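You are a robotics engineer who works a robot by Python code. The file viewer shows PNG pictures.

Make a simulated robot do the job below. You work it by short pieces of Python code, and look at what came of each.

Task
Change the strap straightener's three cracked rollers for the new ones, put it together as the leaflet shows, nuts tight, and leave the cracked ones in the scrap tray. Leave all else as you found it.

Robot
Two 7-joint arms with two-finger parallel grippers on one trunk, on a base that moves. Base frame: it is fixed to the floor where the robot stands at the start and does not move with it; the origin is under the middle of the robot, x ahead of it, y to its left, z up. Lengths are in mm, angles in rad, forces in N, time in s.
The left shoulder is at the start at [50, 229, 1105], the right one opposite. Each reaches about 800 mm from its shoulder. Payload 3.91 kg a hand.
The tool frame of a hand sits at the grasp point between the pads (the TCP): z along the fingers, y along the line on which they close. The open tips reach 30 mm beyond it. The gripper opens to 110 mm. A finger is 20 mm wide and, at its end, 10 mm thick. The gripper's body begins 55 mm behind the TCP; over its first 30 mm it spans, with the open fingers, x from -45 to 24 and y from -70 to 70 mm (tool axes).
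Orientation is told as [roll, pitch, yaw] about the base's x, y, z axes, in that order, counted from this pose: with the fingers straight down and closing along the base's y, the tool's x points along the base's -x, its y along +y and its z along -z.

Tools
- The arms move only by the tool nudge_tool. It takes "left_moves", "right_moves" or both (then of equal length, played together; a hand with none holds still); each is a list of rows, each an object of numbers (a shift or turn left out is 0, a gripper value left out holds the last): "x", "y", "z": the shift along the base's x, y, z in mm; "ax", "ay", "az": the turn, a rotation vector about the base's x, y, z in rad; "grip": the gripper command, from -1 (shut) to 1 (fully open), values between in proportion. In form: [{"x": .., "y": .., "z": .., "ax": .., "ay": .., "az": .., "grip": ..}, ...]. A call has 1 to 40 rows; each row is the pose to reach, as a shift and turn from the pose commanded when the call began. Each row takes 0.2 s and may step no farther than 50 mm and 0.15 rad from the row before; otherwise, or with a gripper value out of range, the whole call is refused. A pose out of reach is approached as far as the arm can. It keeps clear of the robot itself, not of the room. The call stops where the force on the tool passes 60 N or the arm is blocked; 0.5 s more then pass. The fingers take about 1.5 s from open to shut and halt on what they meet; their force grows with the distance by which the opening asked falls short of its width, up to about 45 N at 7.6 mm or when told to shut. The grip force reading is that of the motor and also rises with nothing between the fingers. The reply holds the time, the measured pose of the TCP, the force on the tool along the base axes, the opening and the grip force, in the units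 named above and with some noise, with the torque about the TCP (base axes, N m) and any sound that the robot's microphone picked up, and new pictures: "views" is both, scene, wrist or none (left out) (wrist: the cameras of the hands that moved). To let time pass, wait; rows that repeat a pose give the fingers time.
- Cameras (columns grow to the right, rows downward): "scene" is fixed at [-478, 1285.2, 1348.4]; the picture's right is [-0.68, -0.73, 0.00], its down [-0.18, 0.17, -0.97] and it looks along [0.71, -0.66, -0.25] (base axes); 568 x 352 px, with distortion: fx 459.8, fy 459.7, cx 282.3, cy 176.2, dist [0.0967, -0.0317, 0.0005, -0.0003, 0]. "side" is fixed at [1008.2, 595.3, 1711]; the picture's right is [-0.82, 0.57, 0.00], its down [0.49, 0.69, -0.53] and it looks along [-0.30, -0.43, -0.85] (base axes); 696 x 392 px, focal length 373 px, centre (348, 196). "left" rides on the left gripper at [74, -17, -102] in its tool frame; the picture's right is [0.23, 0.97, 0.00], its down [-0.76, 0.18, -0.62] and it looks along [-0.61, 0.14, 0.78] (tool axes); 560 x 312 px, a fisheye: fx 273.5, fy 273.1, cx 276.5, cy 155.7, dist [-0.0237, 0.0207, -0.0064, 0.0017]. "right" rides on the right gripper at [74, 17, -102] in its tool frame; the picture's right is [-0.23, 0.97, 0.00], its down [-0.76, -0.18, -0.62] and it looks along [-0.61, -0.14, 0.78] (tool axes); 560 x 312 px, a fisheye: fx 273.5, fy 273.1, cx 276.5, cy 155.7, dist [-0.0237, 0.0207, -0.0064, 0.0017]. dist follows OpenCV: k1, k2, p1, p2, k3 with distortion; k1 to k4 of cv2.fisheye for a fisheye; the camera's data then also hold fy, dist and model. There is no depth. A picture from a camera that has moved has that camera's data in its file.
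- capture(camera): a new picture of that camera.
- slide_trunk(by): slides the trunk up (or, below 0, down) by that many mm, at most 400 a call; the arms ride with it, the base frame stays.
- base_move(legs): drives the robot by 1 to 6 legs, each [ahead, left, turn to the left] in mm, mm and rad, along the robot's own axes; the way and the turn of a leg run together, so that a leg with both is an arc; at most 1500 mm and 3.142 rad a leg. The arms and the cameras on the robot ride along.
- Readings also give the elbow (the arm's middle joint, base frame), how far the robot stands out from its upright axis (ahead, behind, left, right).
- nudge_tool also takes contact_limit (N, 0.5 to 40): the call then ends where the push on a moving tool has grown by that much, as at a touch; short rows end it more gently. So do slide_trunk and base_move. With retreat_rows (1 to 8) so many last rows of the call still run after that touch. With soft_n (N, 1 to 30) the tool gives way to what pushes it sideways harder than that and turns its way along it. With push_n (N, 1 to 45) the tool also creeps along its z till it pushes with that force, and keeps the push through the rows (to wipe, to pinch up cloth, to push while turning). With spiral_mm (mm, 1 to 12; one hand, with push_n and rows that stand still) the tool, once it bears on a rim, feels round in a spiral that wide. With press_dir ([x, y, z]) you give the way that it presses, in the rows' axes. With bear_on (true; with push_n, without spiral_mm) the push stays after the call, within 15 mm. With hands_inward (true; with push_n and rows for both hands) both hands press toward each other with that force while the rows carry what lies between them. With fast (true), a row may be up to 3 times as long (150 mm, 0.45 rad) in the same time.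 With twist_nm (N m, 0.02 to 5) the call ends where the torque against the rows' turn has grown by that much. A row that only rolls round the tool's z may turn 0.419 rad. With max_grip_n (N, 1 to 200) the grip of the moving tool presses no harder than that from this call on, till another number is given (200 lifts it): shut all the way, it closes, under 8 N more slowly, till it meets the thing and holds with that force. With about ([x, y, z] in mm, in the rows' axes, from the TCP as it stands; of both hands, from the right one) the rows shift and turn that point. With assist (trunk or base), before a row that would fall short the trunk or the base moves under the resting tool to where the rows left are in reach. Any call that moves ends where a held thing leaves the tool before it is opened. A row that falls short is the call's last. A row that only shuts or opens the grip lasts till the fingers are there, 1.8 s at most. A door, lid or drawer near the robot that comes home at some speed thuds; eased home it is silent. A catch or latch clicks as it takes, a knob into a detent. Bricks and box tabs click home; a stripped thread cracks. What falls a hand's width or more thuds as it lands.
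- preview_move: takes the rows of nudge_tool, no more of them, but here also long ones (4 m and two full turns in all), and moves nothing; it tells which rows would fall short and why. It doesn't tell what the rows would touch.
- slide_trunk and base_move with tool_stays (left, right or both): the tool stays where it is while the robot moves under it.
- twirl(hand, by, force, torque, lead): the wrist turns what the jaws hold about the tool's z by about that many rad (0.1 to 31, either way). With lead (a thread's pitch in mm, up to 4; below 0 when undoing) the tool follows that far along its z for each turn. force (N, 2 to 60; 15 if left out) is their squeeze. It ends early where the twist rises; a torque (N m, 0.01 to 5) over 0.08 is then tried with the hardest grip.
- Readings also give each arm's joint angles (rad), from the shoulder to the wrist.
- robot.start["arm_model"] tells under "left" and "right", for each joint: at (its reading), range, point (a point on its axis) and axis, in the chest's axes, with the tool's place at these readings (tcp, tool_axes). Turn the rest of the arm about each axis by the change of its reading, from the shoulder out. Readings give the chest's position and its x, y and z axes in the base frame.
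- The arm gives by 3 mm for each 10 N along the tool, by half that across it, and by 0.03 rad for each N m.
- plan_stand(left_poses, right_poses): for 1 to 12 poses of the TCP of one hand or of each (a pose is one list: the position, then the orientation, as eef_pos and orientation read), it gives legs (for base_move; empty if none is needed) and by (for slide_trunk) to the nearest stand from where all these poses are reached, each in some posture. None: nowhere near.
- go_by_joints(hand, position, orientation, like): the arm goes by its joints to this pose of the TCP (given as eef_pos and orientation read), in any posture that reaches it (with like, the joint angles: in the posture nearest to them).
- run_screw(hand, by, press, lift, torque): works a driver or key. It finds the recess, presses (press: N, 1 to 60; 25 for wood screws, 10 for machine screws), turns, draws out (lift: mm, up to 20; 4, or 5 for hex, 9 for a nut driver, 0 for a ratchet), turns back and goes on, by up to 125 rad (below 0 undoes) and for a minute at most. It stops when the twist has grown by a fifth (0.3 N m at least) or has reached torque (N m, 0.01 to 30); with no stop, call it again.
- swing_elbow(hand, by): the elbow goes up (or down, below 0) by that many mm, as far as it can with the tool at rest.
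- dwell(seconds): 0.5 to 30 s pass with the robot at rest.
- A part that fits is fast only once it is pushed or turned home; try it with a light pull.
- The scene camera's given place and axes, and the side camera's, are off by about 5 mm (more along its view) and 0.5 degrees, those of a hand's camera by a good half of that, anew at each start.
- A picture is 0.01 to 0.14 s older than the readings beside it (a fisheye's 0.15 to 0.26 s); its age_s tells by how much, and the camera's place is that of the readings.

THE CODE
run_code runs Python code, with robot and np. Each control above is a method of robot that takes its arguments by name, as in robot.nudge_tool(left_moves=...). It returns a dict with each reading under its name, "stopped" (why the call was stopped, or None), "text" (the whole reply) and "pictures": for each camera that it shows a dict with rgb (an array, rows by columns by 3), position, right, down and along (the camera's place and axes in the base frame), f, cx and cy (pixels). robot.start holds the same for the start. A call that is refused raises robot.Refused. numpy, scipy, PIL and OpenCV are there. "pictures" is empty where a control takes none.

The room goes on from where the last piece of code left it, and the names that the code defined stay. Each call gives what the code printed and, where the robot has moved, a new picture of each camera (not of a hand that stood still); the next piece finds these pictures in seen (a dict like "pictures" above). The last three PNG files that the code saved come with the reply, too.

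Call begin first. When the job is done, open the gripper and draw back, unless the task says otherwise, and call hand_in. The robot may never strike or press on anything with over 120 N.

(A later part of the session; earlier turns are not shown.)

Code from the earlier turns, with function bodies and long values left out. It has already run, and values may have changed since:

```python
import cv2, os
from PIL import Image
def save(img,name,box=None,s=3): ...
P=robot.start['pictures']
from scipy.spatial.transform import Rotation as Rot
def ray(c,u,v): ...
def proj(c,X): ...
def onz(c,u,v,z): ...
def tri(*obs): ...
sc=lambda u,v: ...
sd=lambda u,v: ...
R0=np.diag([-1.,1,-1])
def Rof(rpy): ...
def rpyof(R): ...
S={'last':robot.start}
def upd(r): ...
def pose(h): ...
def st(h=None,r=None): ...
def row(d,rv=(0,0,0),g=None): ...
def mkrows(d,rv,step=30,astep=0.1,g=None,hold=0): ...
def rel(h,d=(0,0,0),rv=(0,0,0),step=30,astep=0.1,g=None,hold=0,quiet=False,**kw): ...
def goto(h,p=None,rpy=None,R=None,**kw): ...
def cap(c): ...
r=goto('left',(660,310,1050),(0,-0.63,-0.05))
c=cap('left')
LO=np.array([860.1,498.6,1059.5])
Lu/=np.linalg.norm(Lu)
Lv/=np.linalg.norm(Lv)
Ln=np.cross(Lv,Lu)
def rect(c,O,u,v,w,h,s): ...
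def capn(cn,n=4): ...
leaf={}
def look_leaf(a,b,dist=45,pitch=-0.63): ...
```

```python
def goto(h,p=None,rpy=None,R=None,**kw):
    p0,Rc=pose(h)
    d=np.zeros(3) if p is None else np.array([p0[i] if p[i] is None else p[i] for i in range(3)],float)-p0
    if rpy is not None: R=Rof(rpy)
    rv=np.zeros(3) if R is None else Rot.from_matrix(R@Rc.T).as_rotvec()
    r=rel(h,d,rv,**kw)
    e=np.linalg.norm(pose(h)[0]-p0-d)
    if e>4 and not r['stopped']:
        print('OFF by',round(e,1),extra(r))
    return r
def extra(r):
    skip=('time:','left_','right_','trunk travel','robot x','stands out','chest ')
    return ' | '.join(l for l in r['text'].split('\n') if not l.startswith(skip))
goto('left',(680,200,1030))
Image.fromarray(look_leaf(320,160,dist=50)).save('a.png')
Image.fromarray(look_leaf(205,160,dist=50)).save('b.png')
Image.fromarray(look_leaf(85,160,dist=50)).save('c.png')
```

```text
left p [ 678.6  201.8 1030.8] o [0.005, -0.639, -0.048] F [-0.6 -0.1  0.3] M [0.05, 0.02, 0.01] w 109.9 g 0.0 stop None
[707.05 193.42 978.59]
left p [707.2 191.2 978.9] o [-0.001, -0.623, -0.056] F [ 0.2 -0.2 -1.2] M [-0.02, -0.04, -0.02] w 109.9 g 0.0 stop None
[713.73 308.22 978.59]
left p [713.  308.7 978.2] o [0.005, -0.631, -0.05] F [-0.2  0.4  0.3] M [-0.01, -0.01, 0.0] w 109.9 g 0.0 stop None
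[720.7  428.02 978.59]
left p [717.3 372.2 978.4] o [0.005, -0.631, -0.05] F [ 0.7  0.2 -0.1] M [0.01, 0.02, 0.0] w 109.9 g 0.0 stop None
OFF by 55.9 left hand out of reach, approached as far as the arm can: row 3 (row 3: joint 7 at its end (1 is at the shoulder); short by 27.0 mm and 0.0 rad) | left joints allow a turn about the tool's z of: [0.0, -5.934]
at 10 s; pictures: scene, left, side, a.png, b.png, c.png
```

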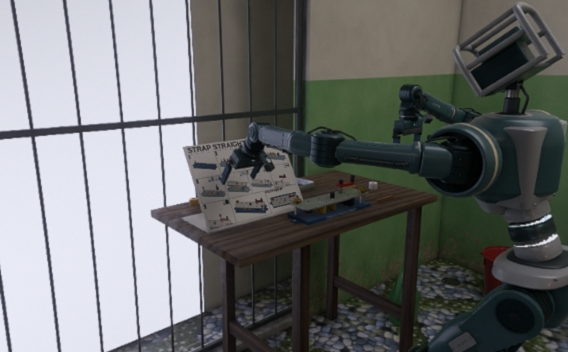

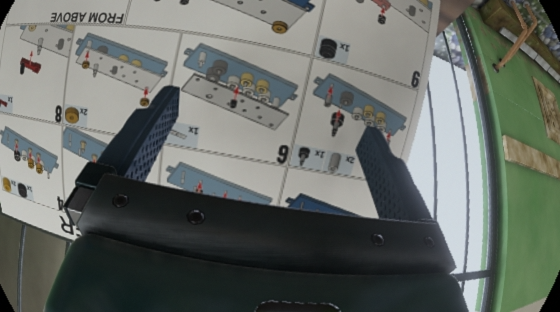

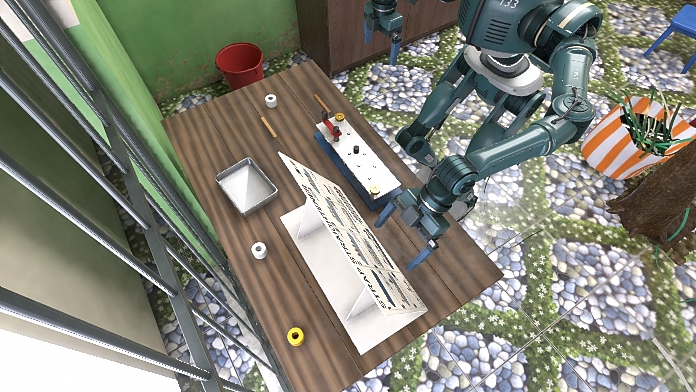

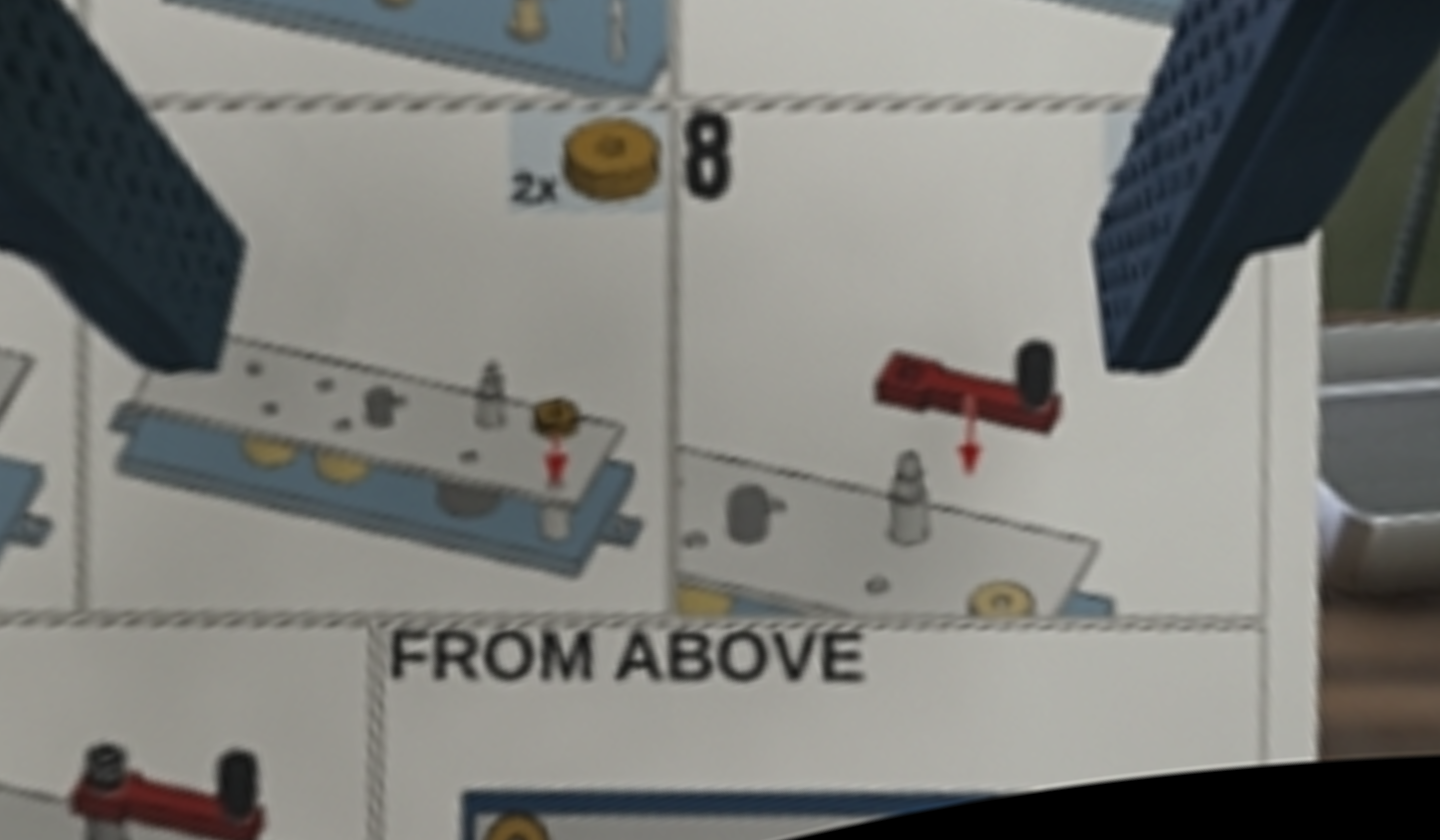

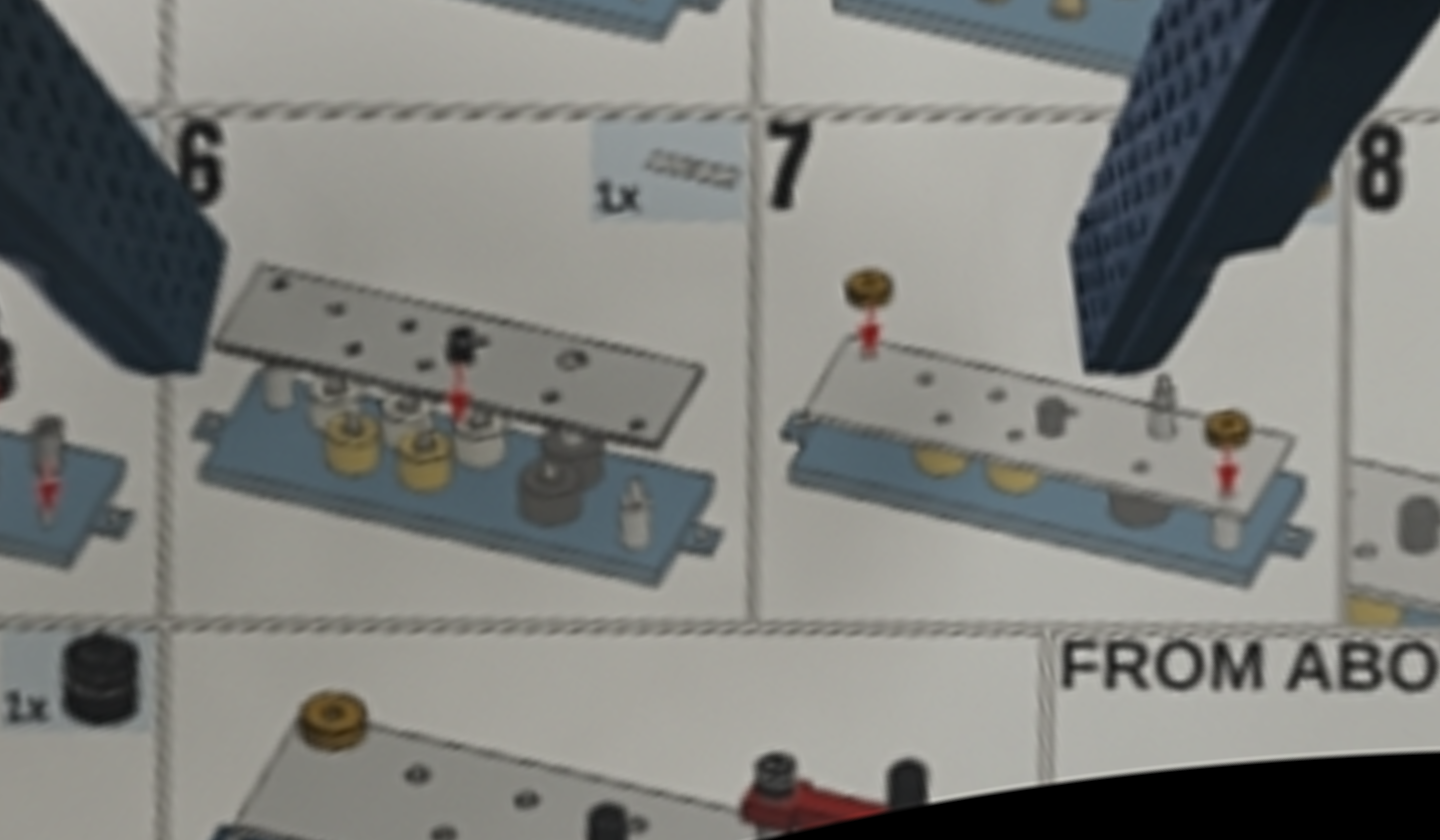

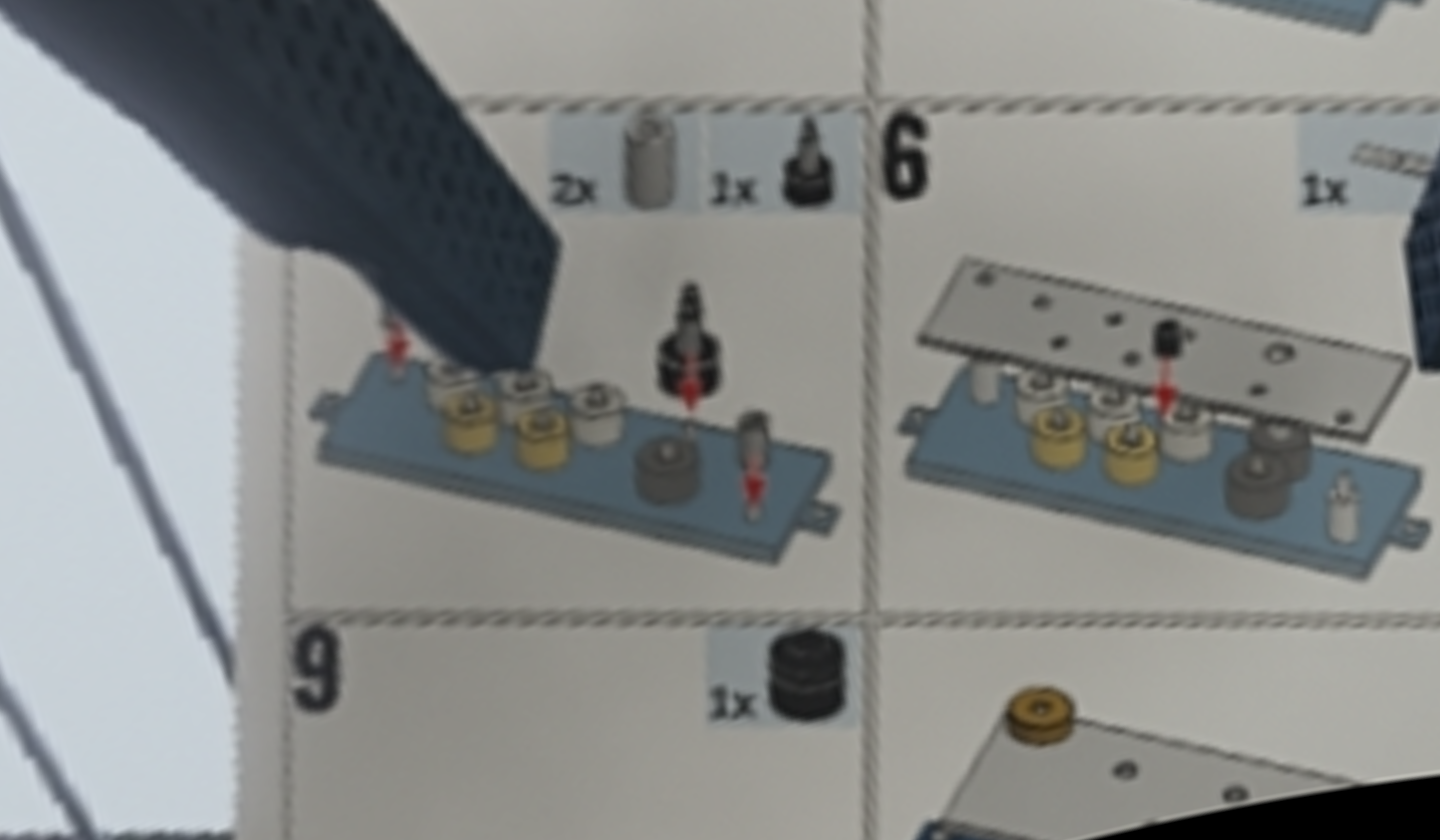

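```python
goto('left',(690,340,970))
Image.fromarray(look_leaf(110,245,dist=55,pitch=-0.5)).save('a.png')
Image.fromarray(look_leaf(200,245,dist=58,pitch=-0.5)).save('b.png')
Image.fromarray(look_leaf(330,245,dist=62,pitch=-0.4)).save('c.png')
```

```text
left p [689.4 340.  969.8] o [0.008, -0.632, -0.051] F [ 0.4 -0.3  0.1] M [-0.03, -0.04, 0.0] w 109.9 g 0.0 stop None
[679.74 405.04 915.53]
left p [680.6 395.3 923.8] o [-0.006, -0.52, -0.043] F [1.1 0.  1. ] M [0.02, 0.0, 0.01] w 109.9 g 0.0 stop None
OFF by 12.8 left hand out of reach, approached as far as the arm can: row 3 (row 3: joint 7 at its end (1 is at the shoulder); short by 12.0 mm and 0.017 rad) | left joints allow a turn about the tool's z of: [0.0, -5.934]
[672.07 315.16 917.32]
left p [673.8 316.6 916.7] o [-0.002, -0.502, -0.045] F [ 0.2 -0.1 -0.3] M [0.02, -0.01, -0.01] w 109.9 g 0.0 stop None
[667.21 184.93 926.72]
left p [663.9 182.4 927. ] o [0.0, -0.399, -0.049] F [-0.1 -0.4 -0.3] M [0.0, 0.0, -0.03] w 109.9 g 0.1 stop None
OFF by 4.2 left joints allow a turn about the tool's z of: [0.349, -5.585]
at 15 s; pictures: scene, left, side, a.png, b.png, c.png
```

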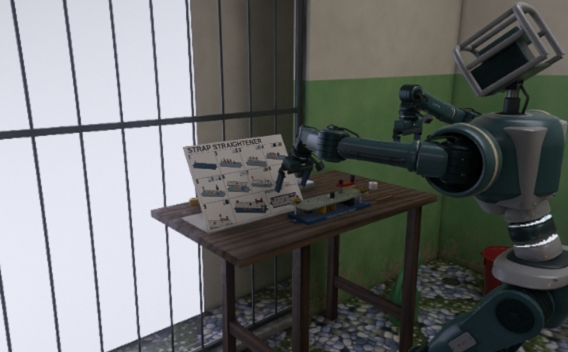

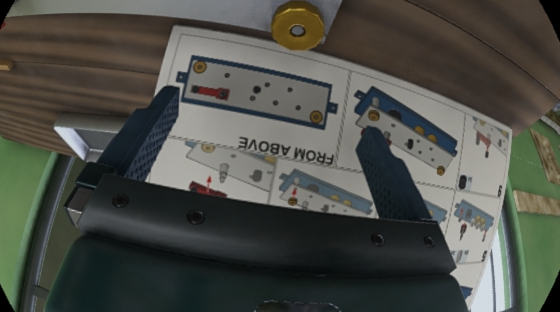

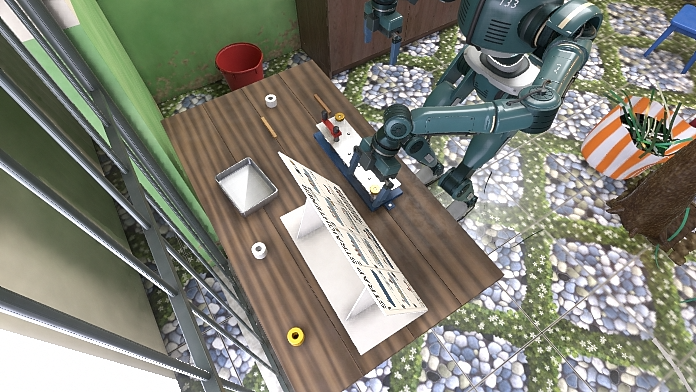

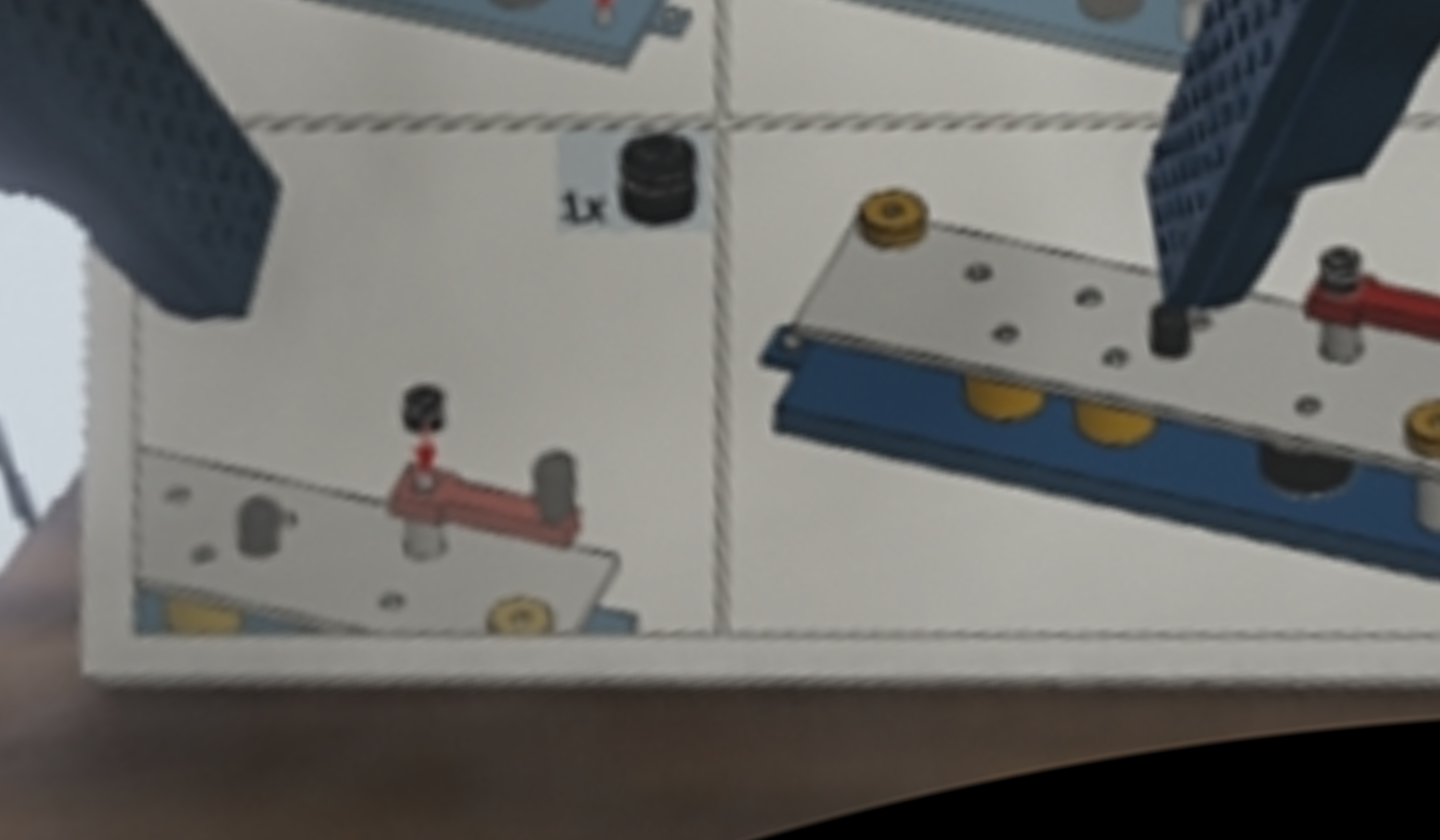

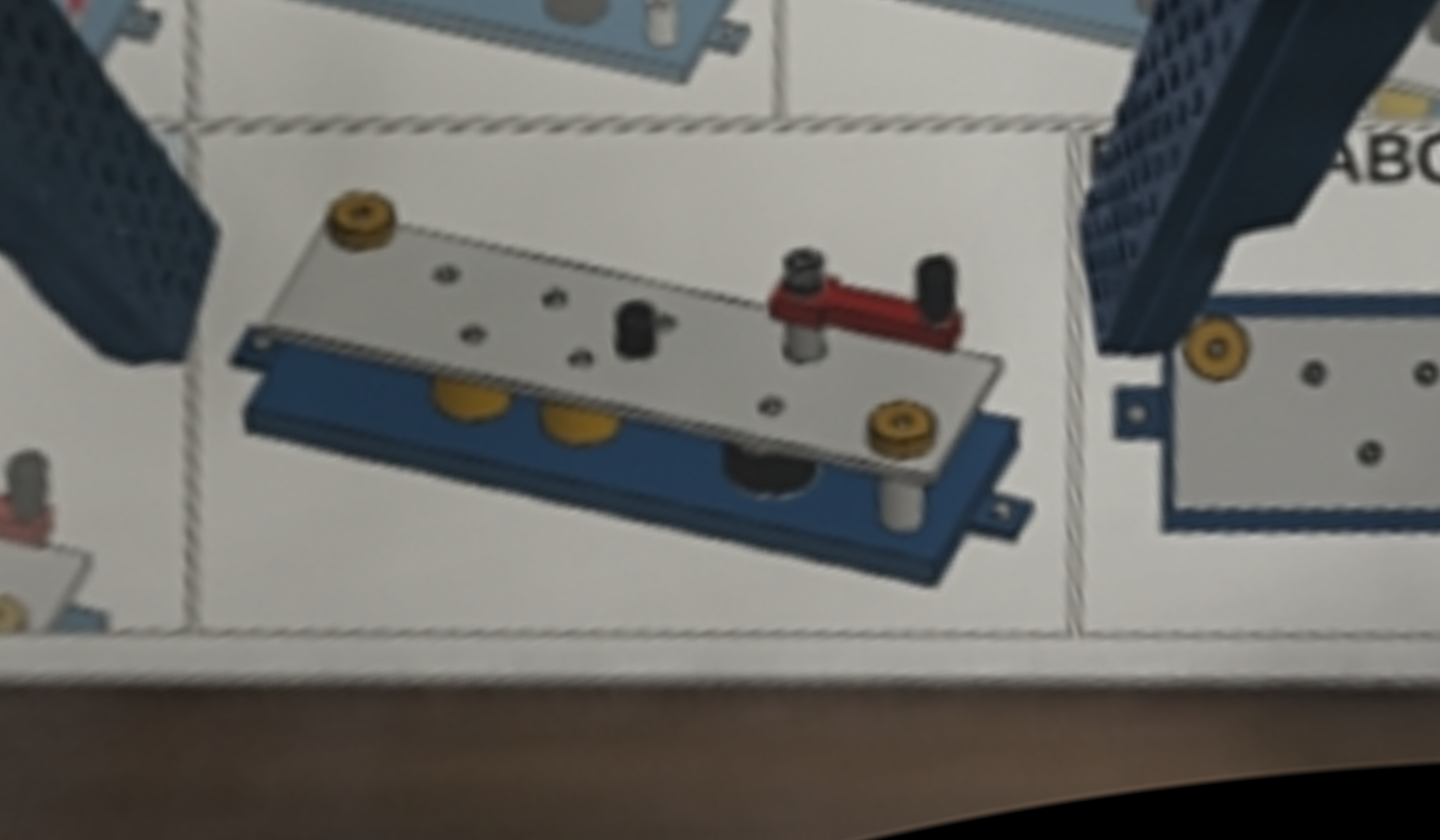

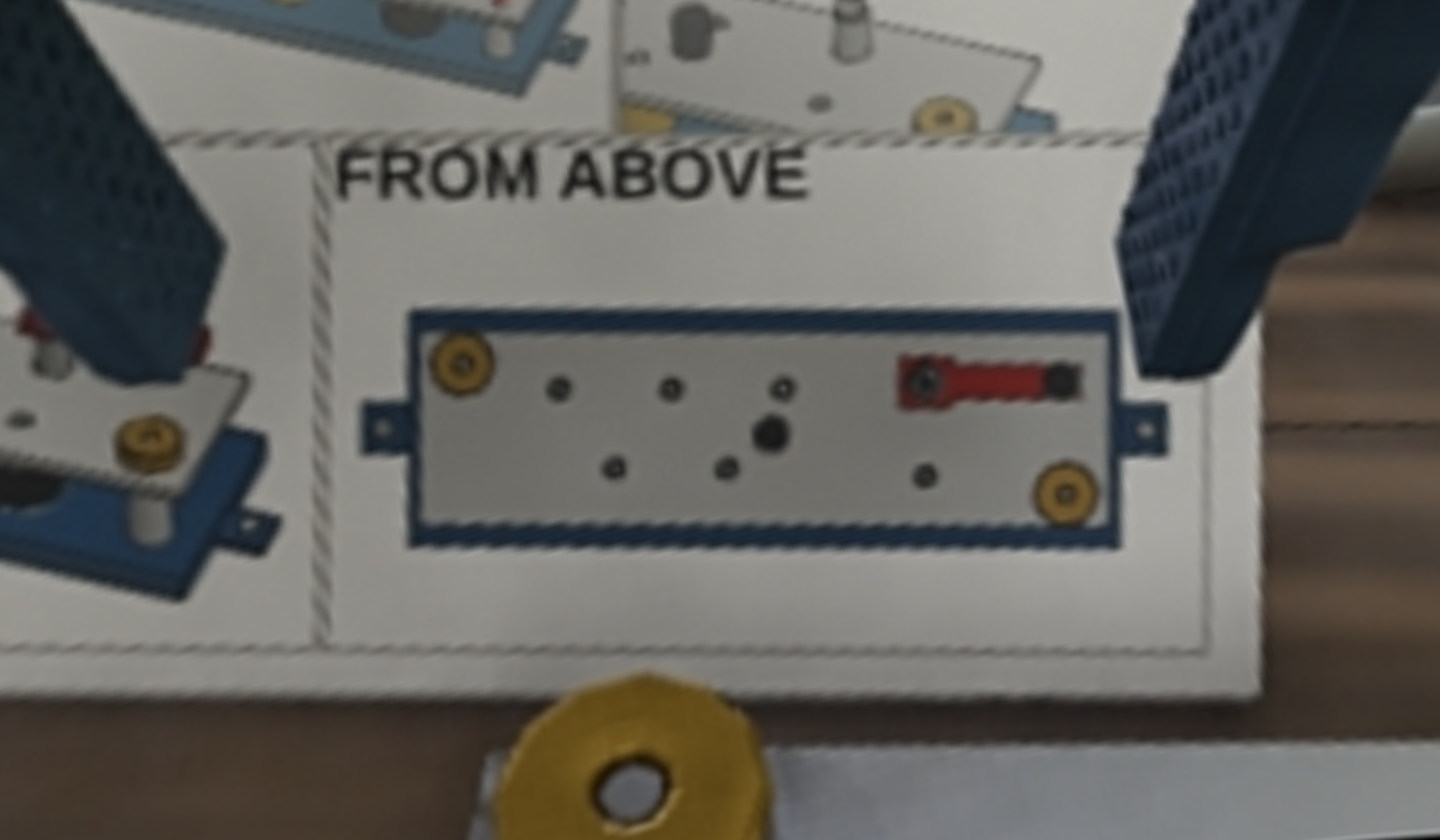

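```python
goto('left',(600,190,1020),(0,-0.2,0))
goto('left',(400,230,1040),(0,0,0))
r=upd(robot.base_move(legs=[[160,30,0]])); print(r['text'])
```

```text
left p [ 603.9  192.  1018.6] o [-0.002, -0.198, -0.006] F [0.2 1.  0.2] M [-0.02, -0.01, -0.02] w 109.9 g 0.0 stop None
OFF by 4.6 left joints allow a turn about the tool's z of: [0.524, -5.411]
left p [ 400.5  229.  1040.8] o [0.002, -0.001, -0.002] F [1.2 0.5 0.1] M [0.0, 0.01, 0.01] w 109.9 g 0.0 stop None
time: 19.5
left_eef_pos: [556.5, 258.3, 1039.8]
left_orientation: [0.002, 0.001, -0.003]
left_ft_force: [0.2, 0.5, 0.2]
left_moment: [-0.02, -0.01, -0.01]
left_gripper_width: 109.9
left_grasp_force: 0.1
left_joint angles: [1.953, 0.958, -1.623, 1.965, -1.265, 1.73, -2.119]
left_elbow: [387.4, 500.0, 1177.5]
right_eef_pos: [557.9, -85.7, 1042.7]
right_orientation: [0.001, -0.001, -0.003]
right_ft_force: [-0.3, -0.9, -0.9]
right_moment: [0.02, -0.03, 0.0]
right_gripper_width: 109.9
right_grasp_force: 0.3
right_joint angles: [1.571, 0.565, -1.148, 1.89, -1.431, 1.969, -1.789]
right_elbow: [477.6, -350.7, 1114.6]
trunk travel left (down, up): [-326.0, 177.0]
robot x, y, heading: [160.3, 29.6, 0.0]
stands out: [448.0, 295.0, 533.0, 447.0]
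chest position: [156.5, 29.3, 1106.4]
chest axes: [[1.0, -0.0014, -0.0003], [0.0014, 1.0, -0.0001], [0.0003, 0.0001, 1.0]]
at 19 s; pictures: scene, right, left, side
```

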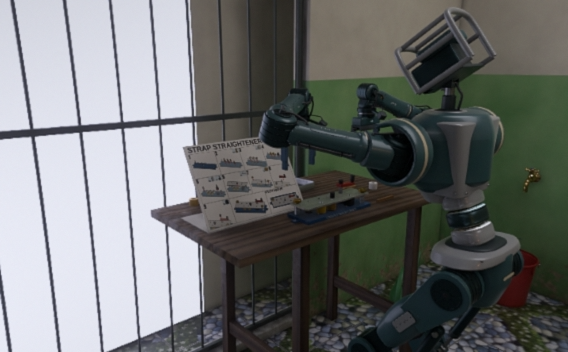

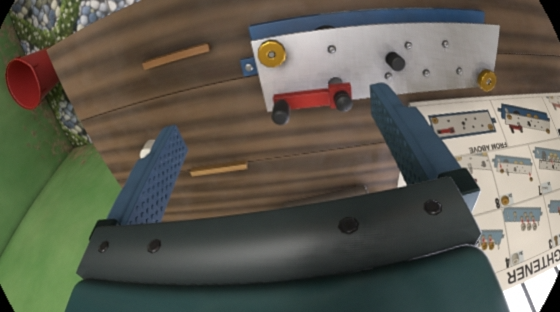

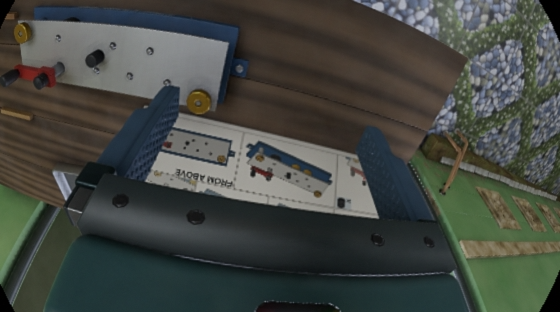

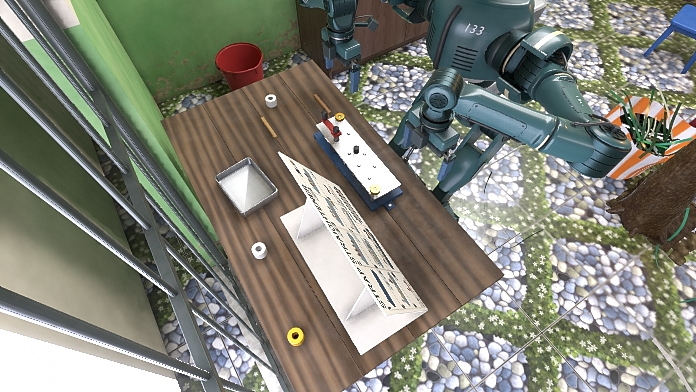

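```python
goto('left',(520,380,1060))
V={'left':[],'right':[]}
def shot(h,n=3):
    c=capn(h,n); c['hand']=h
    return c
def ortho(c,x,y,z,w,h,s):
    # picture: up=+x, left=+y ; centre (x,y)
    return rect(c,np.array([x+h/2,y+w/2,z]),np.array([0,-1.,0]),np.array([-1.,0,0]),w,h,s)
goto('right',(590,-20,965),(0,0,0),hold=1); V['right'].append(shot('right'))
goto('right',(600,70,965),(0,0,0),hold=1); V['right'].append(shot('right'))
goto('right',(600,-70,965),(0,0,-1.57),hold=1); V['right'].append(shot('right'))
for n,c in zip('abc',V['right']): save(c,n+'.png',s=3)
print(robot.capture(camera='right').keys())
```

```text
left p [ 521.   381.1 1060.2] o [-0.001, 0.001, -0.005] F [ 0.1  0.9 -0.4] M [0.03, 0.0, -0.04] w 109.9 g 0.0 stop None
right p [587.6 -20.4 964.6] o [0.001, 0.001, -0.003] F [-0.6  0.1 -0.1] M [-0.02, 0.01, 0.03] w 109.9 g 0.1 stop None
right p [602.3  70.6 965.8] o [-0.004, 0.002, 0.006] F [0.4 0.5 0.4] M [-0.04, 0.02, -0.03] w 109.9 g 0.1 stop None
right p [598.6 -69.  964.9] o [0.003, 0.0, -1.574] F [-0.3 -0.5  0.5] M [0.01, -0.03, 0.03] w 109.9 g 0.0 stop None
dict_keys(['stopped', 'text', 'taken', 'pictures'])
at 27 s; pictures: scene, right, left, side, a.png, b.png, c.png
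```

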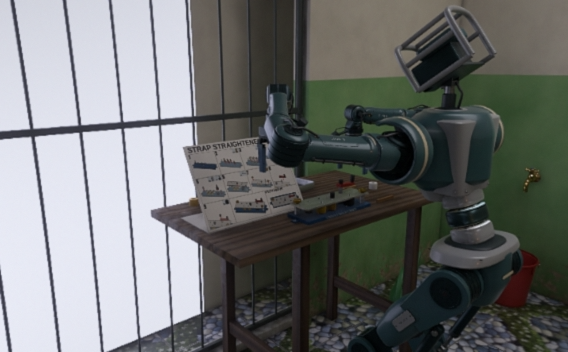

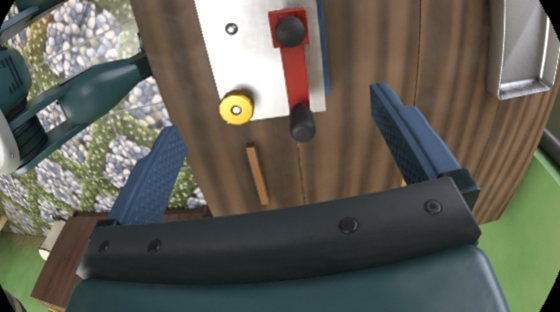

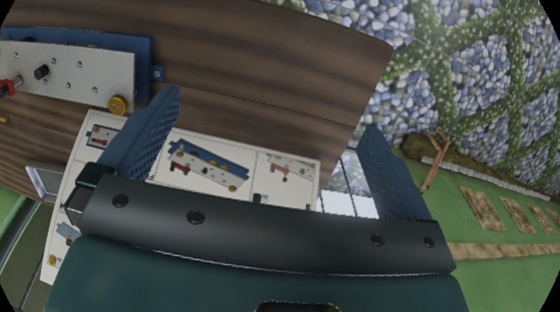

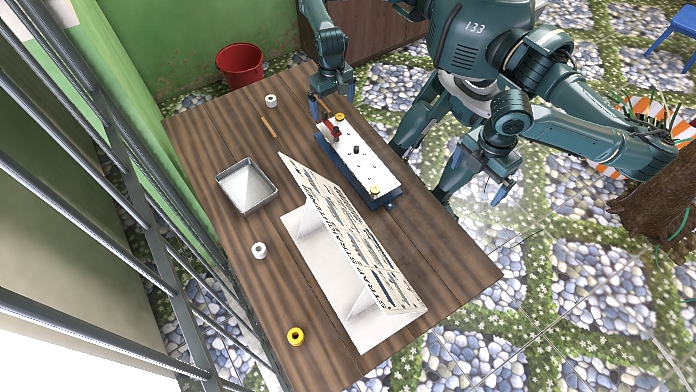

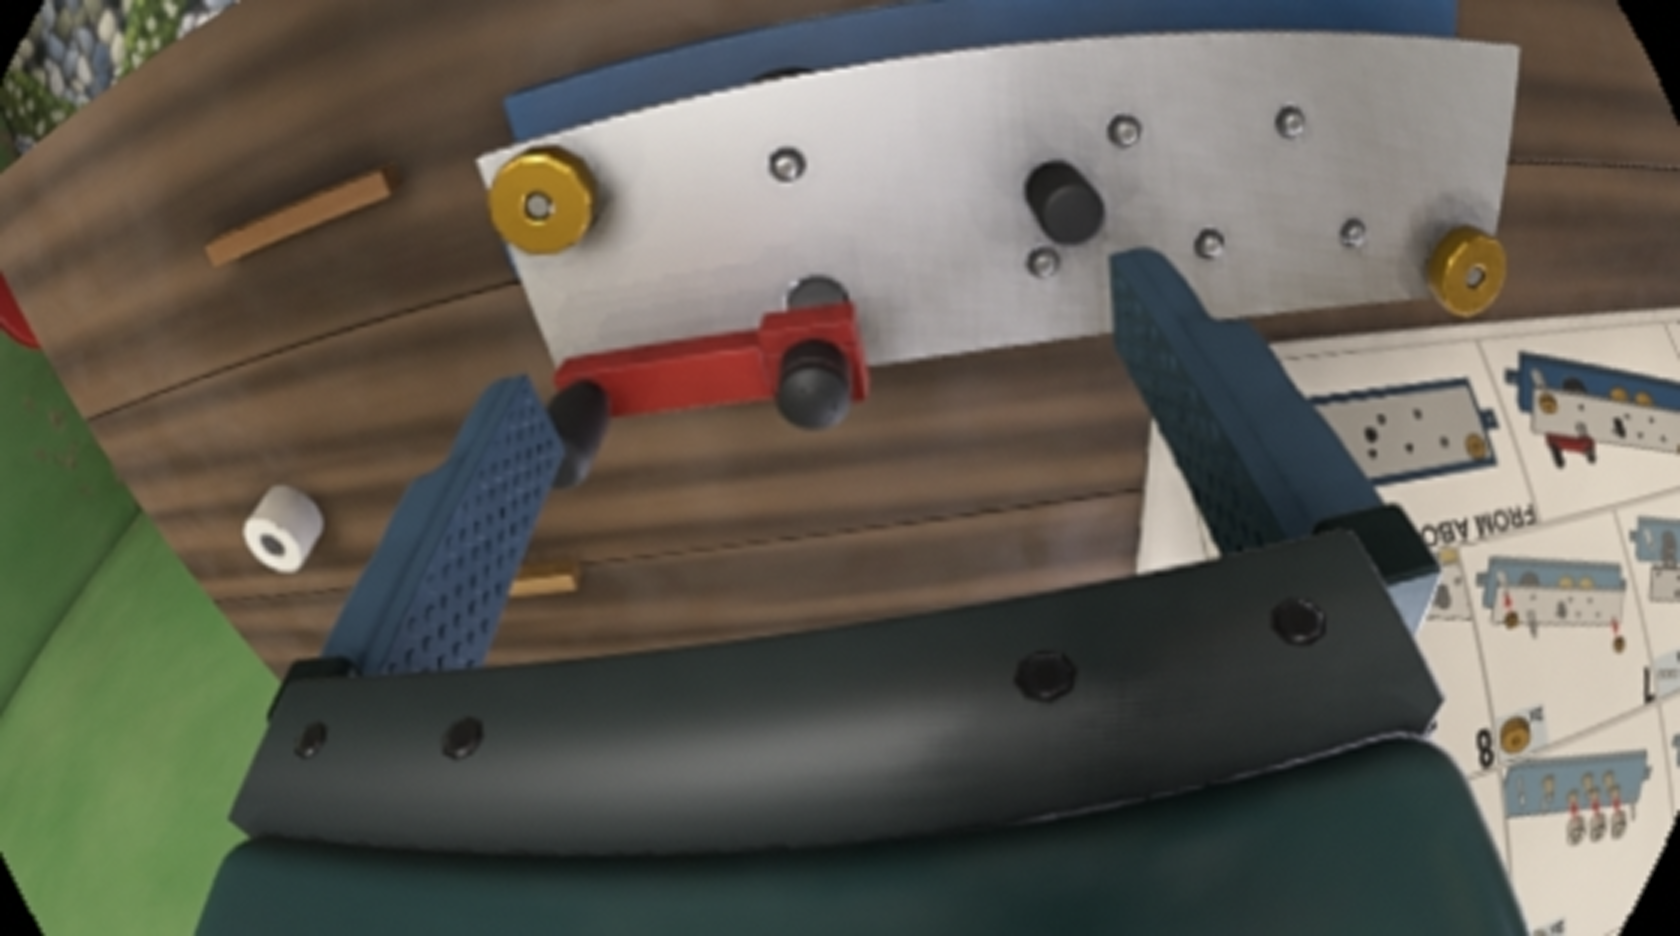

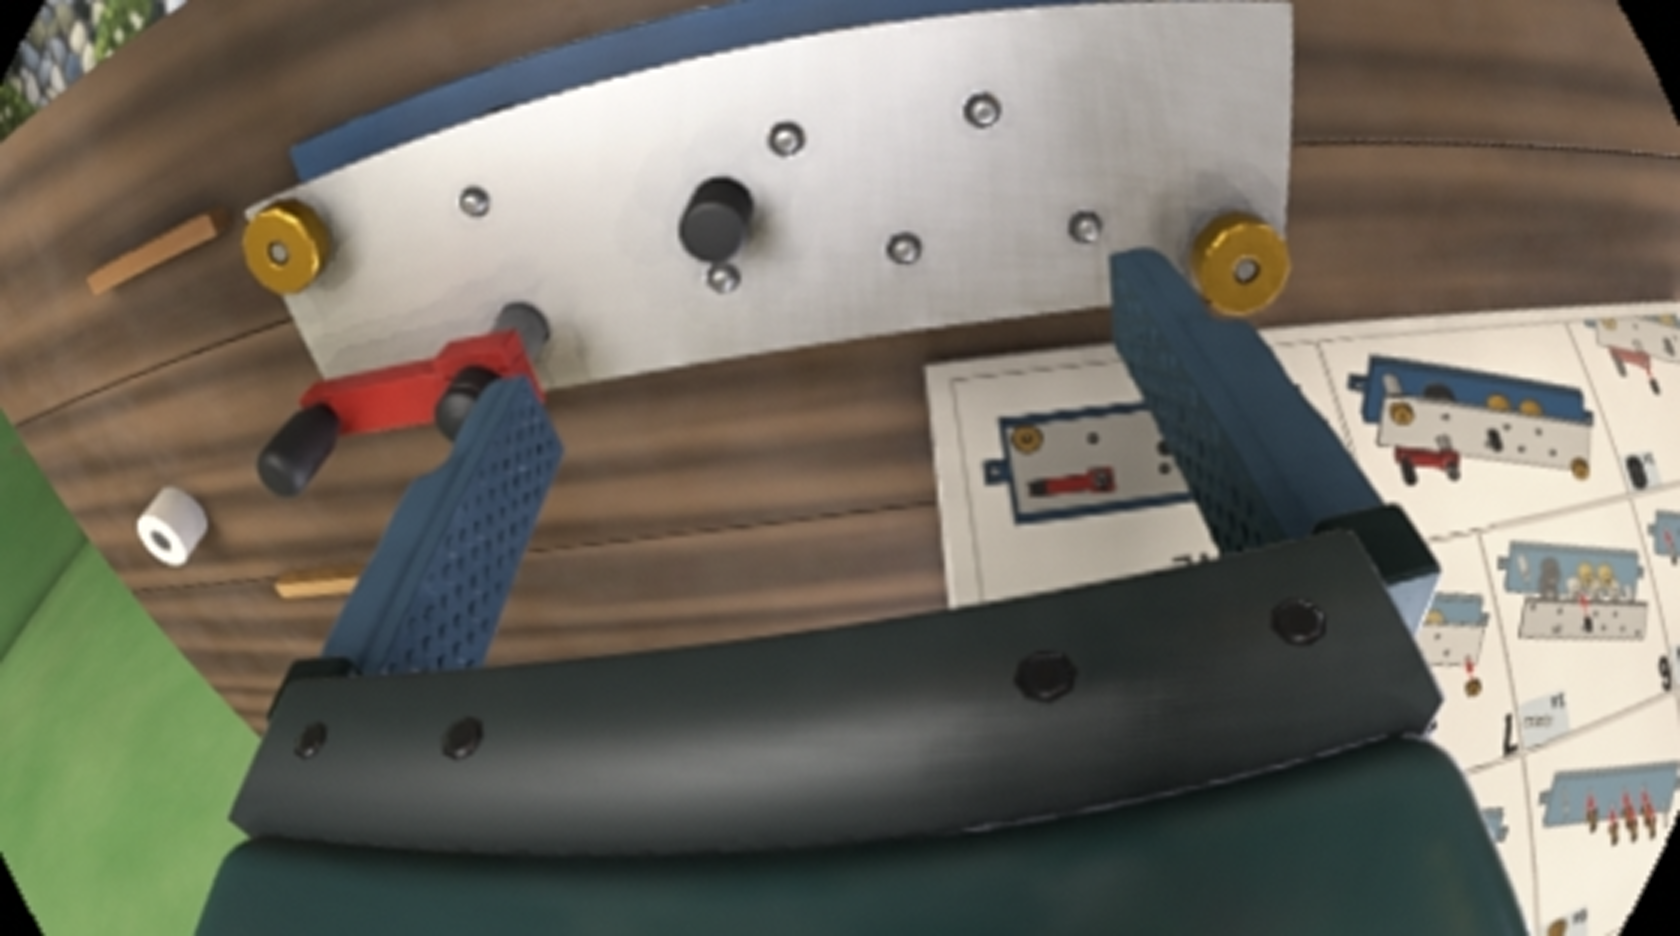

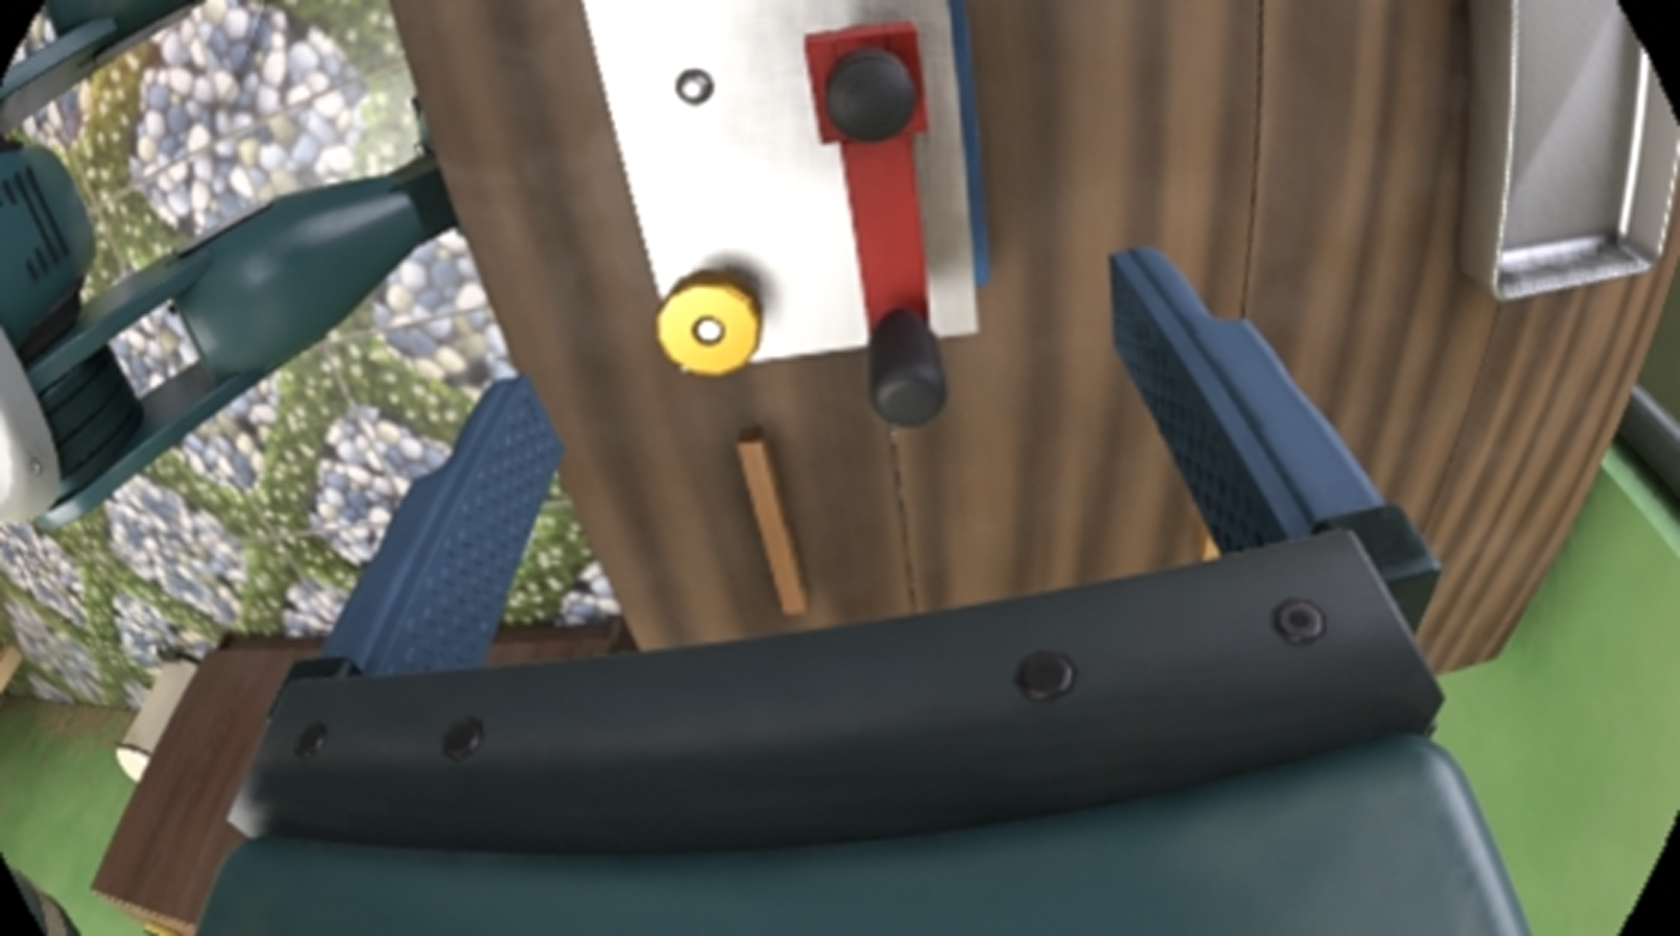

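```python
goto('right',(595,20,975),(0,0,-1.57),hold=3); V['right'].append(shot('right'))
goto('right',(590,0,965),(0,0,-2.4),hold=3)
goto('right',(590,-10,965),(0,0,-3.1),hold=3); V['right'].append(shot('right'))
goto('right',(580,70,975),(0,0,-3.1),hold=3); V['right'].append(shot('right'))
for n,c in zip('abc',V['right'][3:]): save(c,n+'.png',s=3)
print(S['last']['text'])
```

```text
right p [593.7  20.3 975.5] o [0.002, -0.004, -1.568] F [-0.7  0.7 -0.2] M [-0.01, -0.01, 0.01] w 109.9 g 0.0 stop None
right p [591.4  -1.5 965.2] o [-0.006, -0.001, -2.395] F [ 0.1  0.2 -0.2] M [-0.02, 0.02, -0.01] w 109.9 g 0.1 stop None
right p [589.3 -10.1 963.4] o [0.0, 0.004, -3.104] F [0.6 0.5 0.6] M [0.02, 0.0, 0.0] w 109.9 g 0.0 stop None
right p [579.3  71.7 976.1] o [0.003, 0.004, -3.105] F [-0.2  1.   0.7] M [0.0, 0.0, 0.03] w 109.9 g 0.1 stop None
time: 34.4
left_eef_pos: [521.0, 379.6, 1058.9]
left_orientation: [0.0, 0.001, -0.003]
left_ft_force: [0.1, 0.0, -0.3]
left_mean force: [0.16, -0.17, 0.02]
left_moment: [-0.01, -0.01, -0.01]
left_gripper_width: 109.9
left_grasp_force: 0.0
left_joint angles: [2.019, 1.316, -1.607, 1.997, -1.295, 1.885, -2.423]
left_elbow: [295.2, 554.1, 1153.7]
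right_eef_pos: [579.3, 71.7, 976.1]
right_orientation: [0.003, 0.004, -3.105]
right_ft_force: [-0.2, 1.0, 0.7]
right_mean force: [0.22, 0.28, -0.05]
right_moment: [0.0, 0.0, 0.03]
right_gripper_width: 109.9
right_grasp_force: 0.1
right_joint angles: [1.639, 0.133, -1.477, 1.548, -1.508, 1.677, 1.384]
right_elbow: [515.5, -220.8, 1133.5]
right joints allow a turn about the tool's z of: [1.571, -4.363]
trunk travel left (down, up): [-331.0, 172.0]
robot x, y, heading: [160.8, 29.7, 0.0]
stands out: [524.0, 295.0, 587.0, 304.0]
chest position: [156.5, 30.4, 1112.1]
chest axes: [[1.0, -0.0014, 0.0], [0.0014, 1.0, -0.0001], [0.0, 0.0001, 1.0]]
at 34 s; pictures: scene, right, side, a.png, b.png, c.png
```

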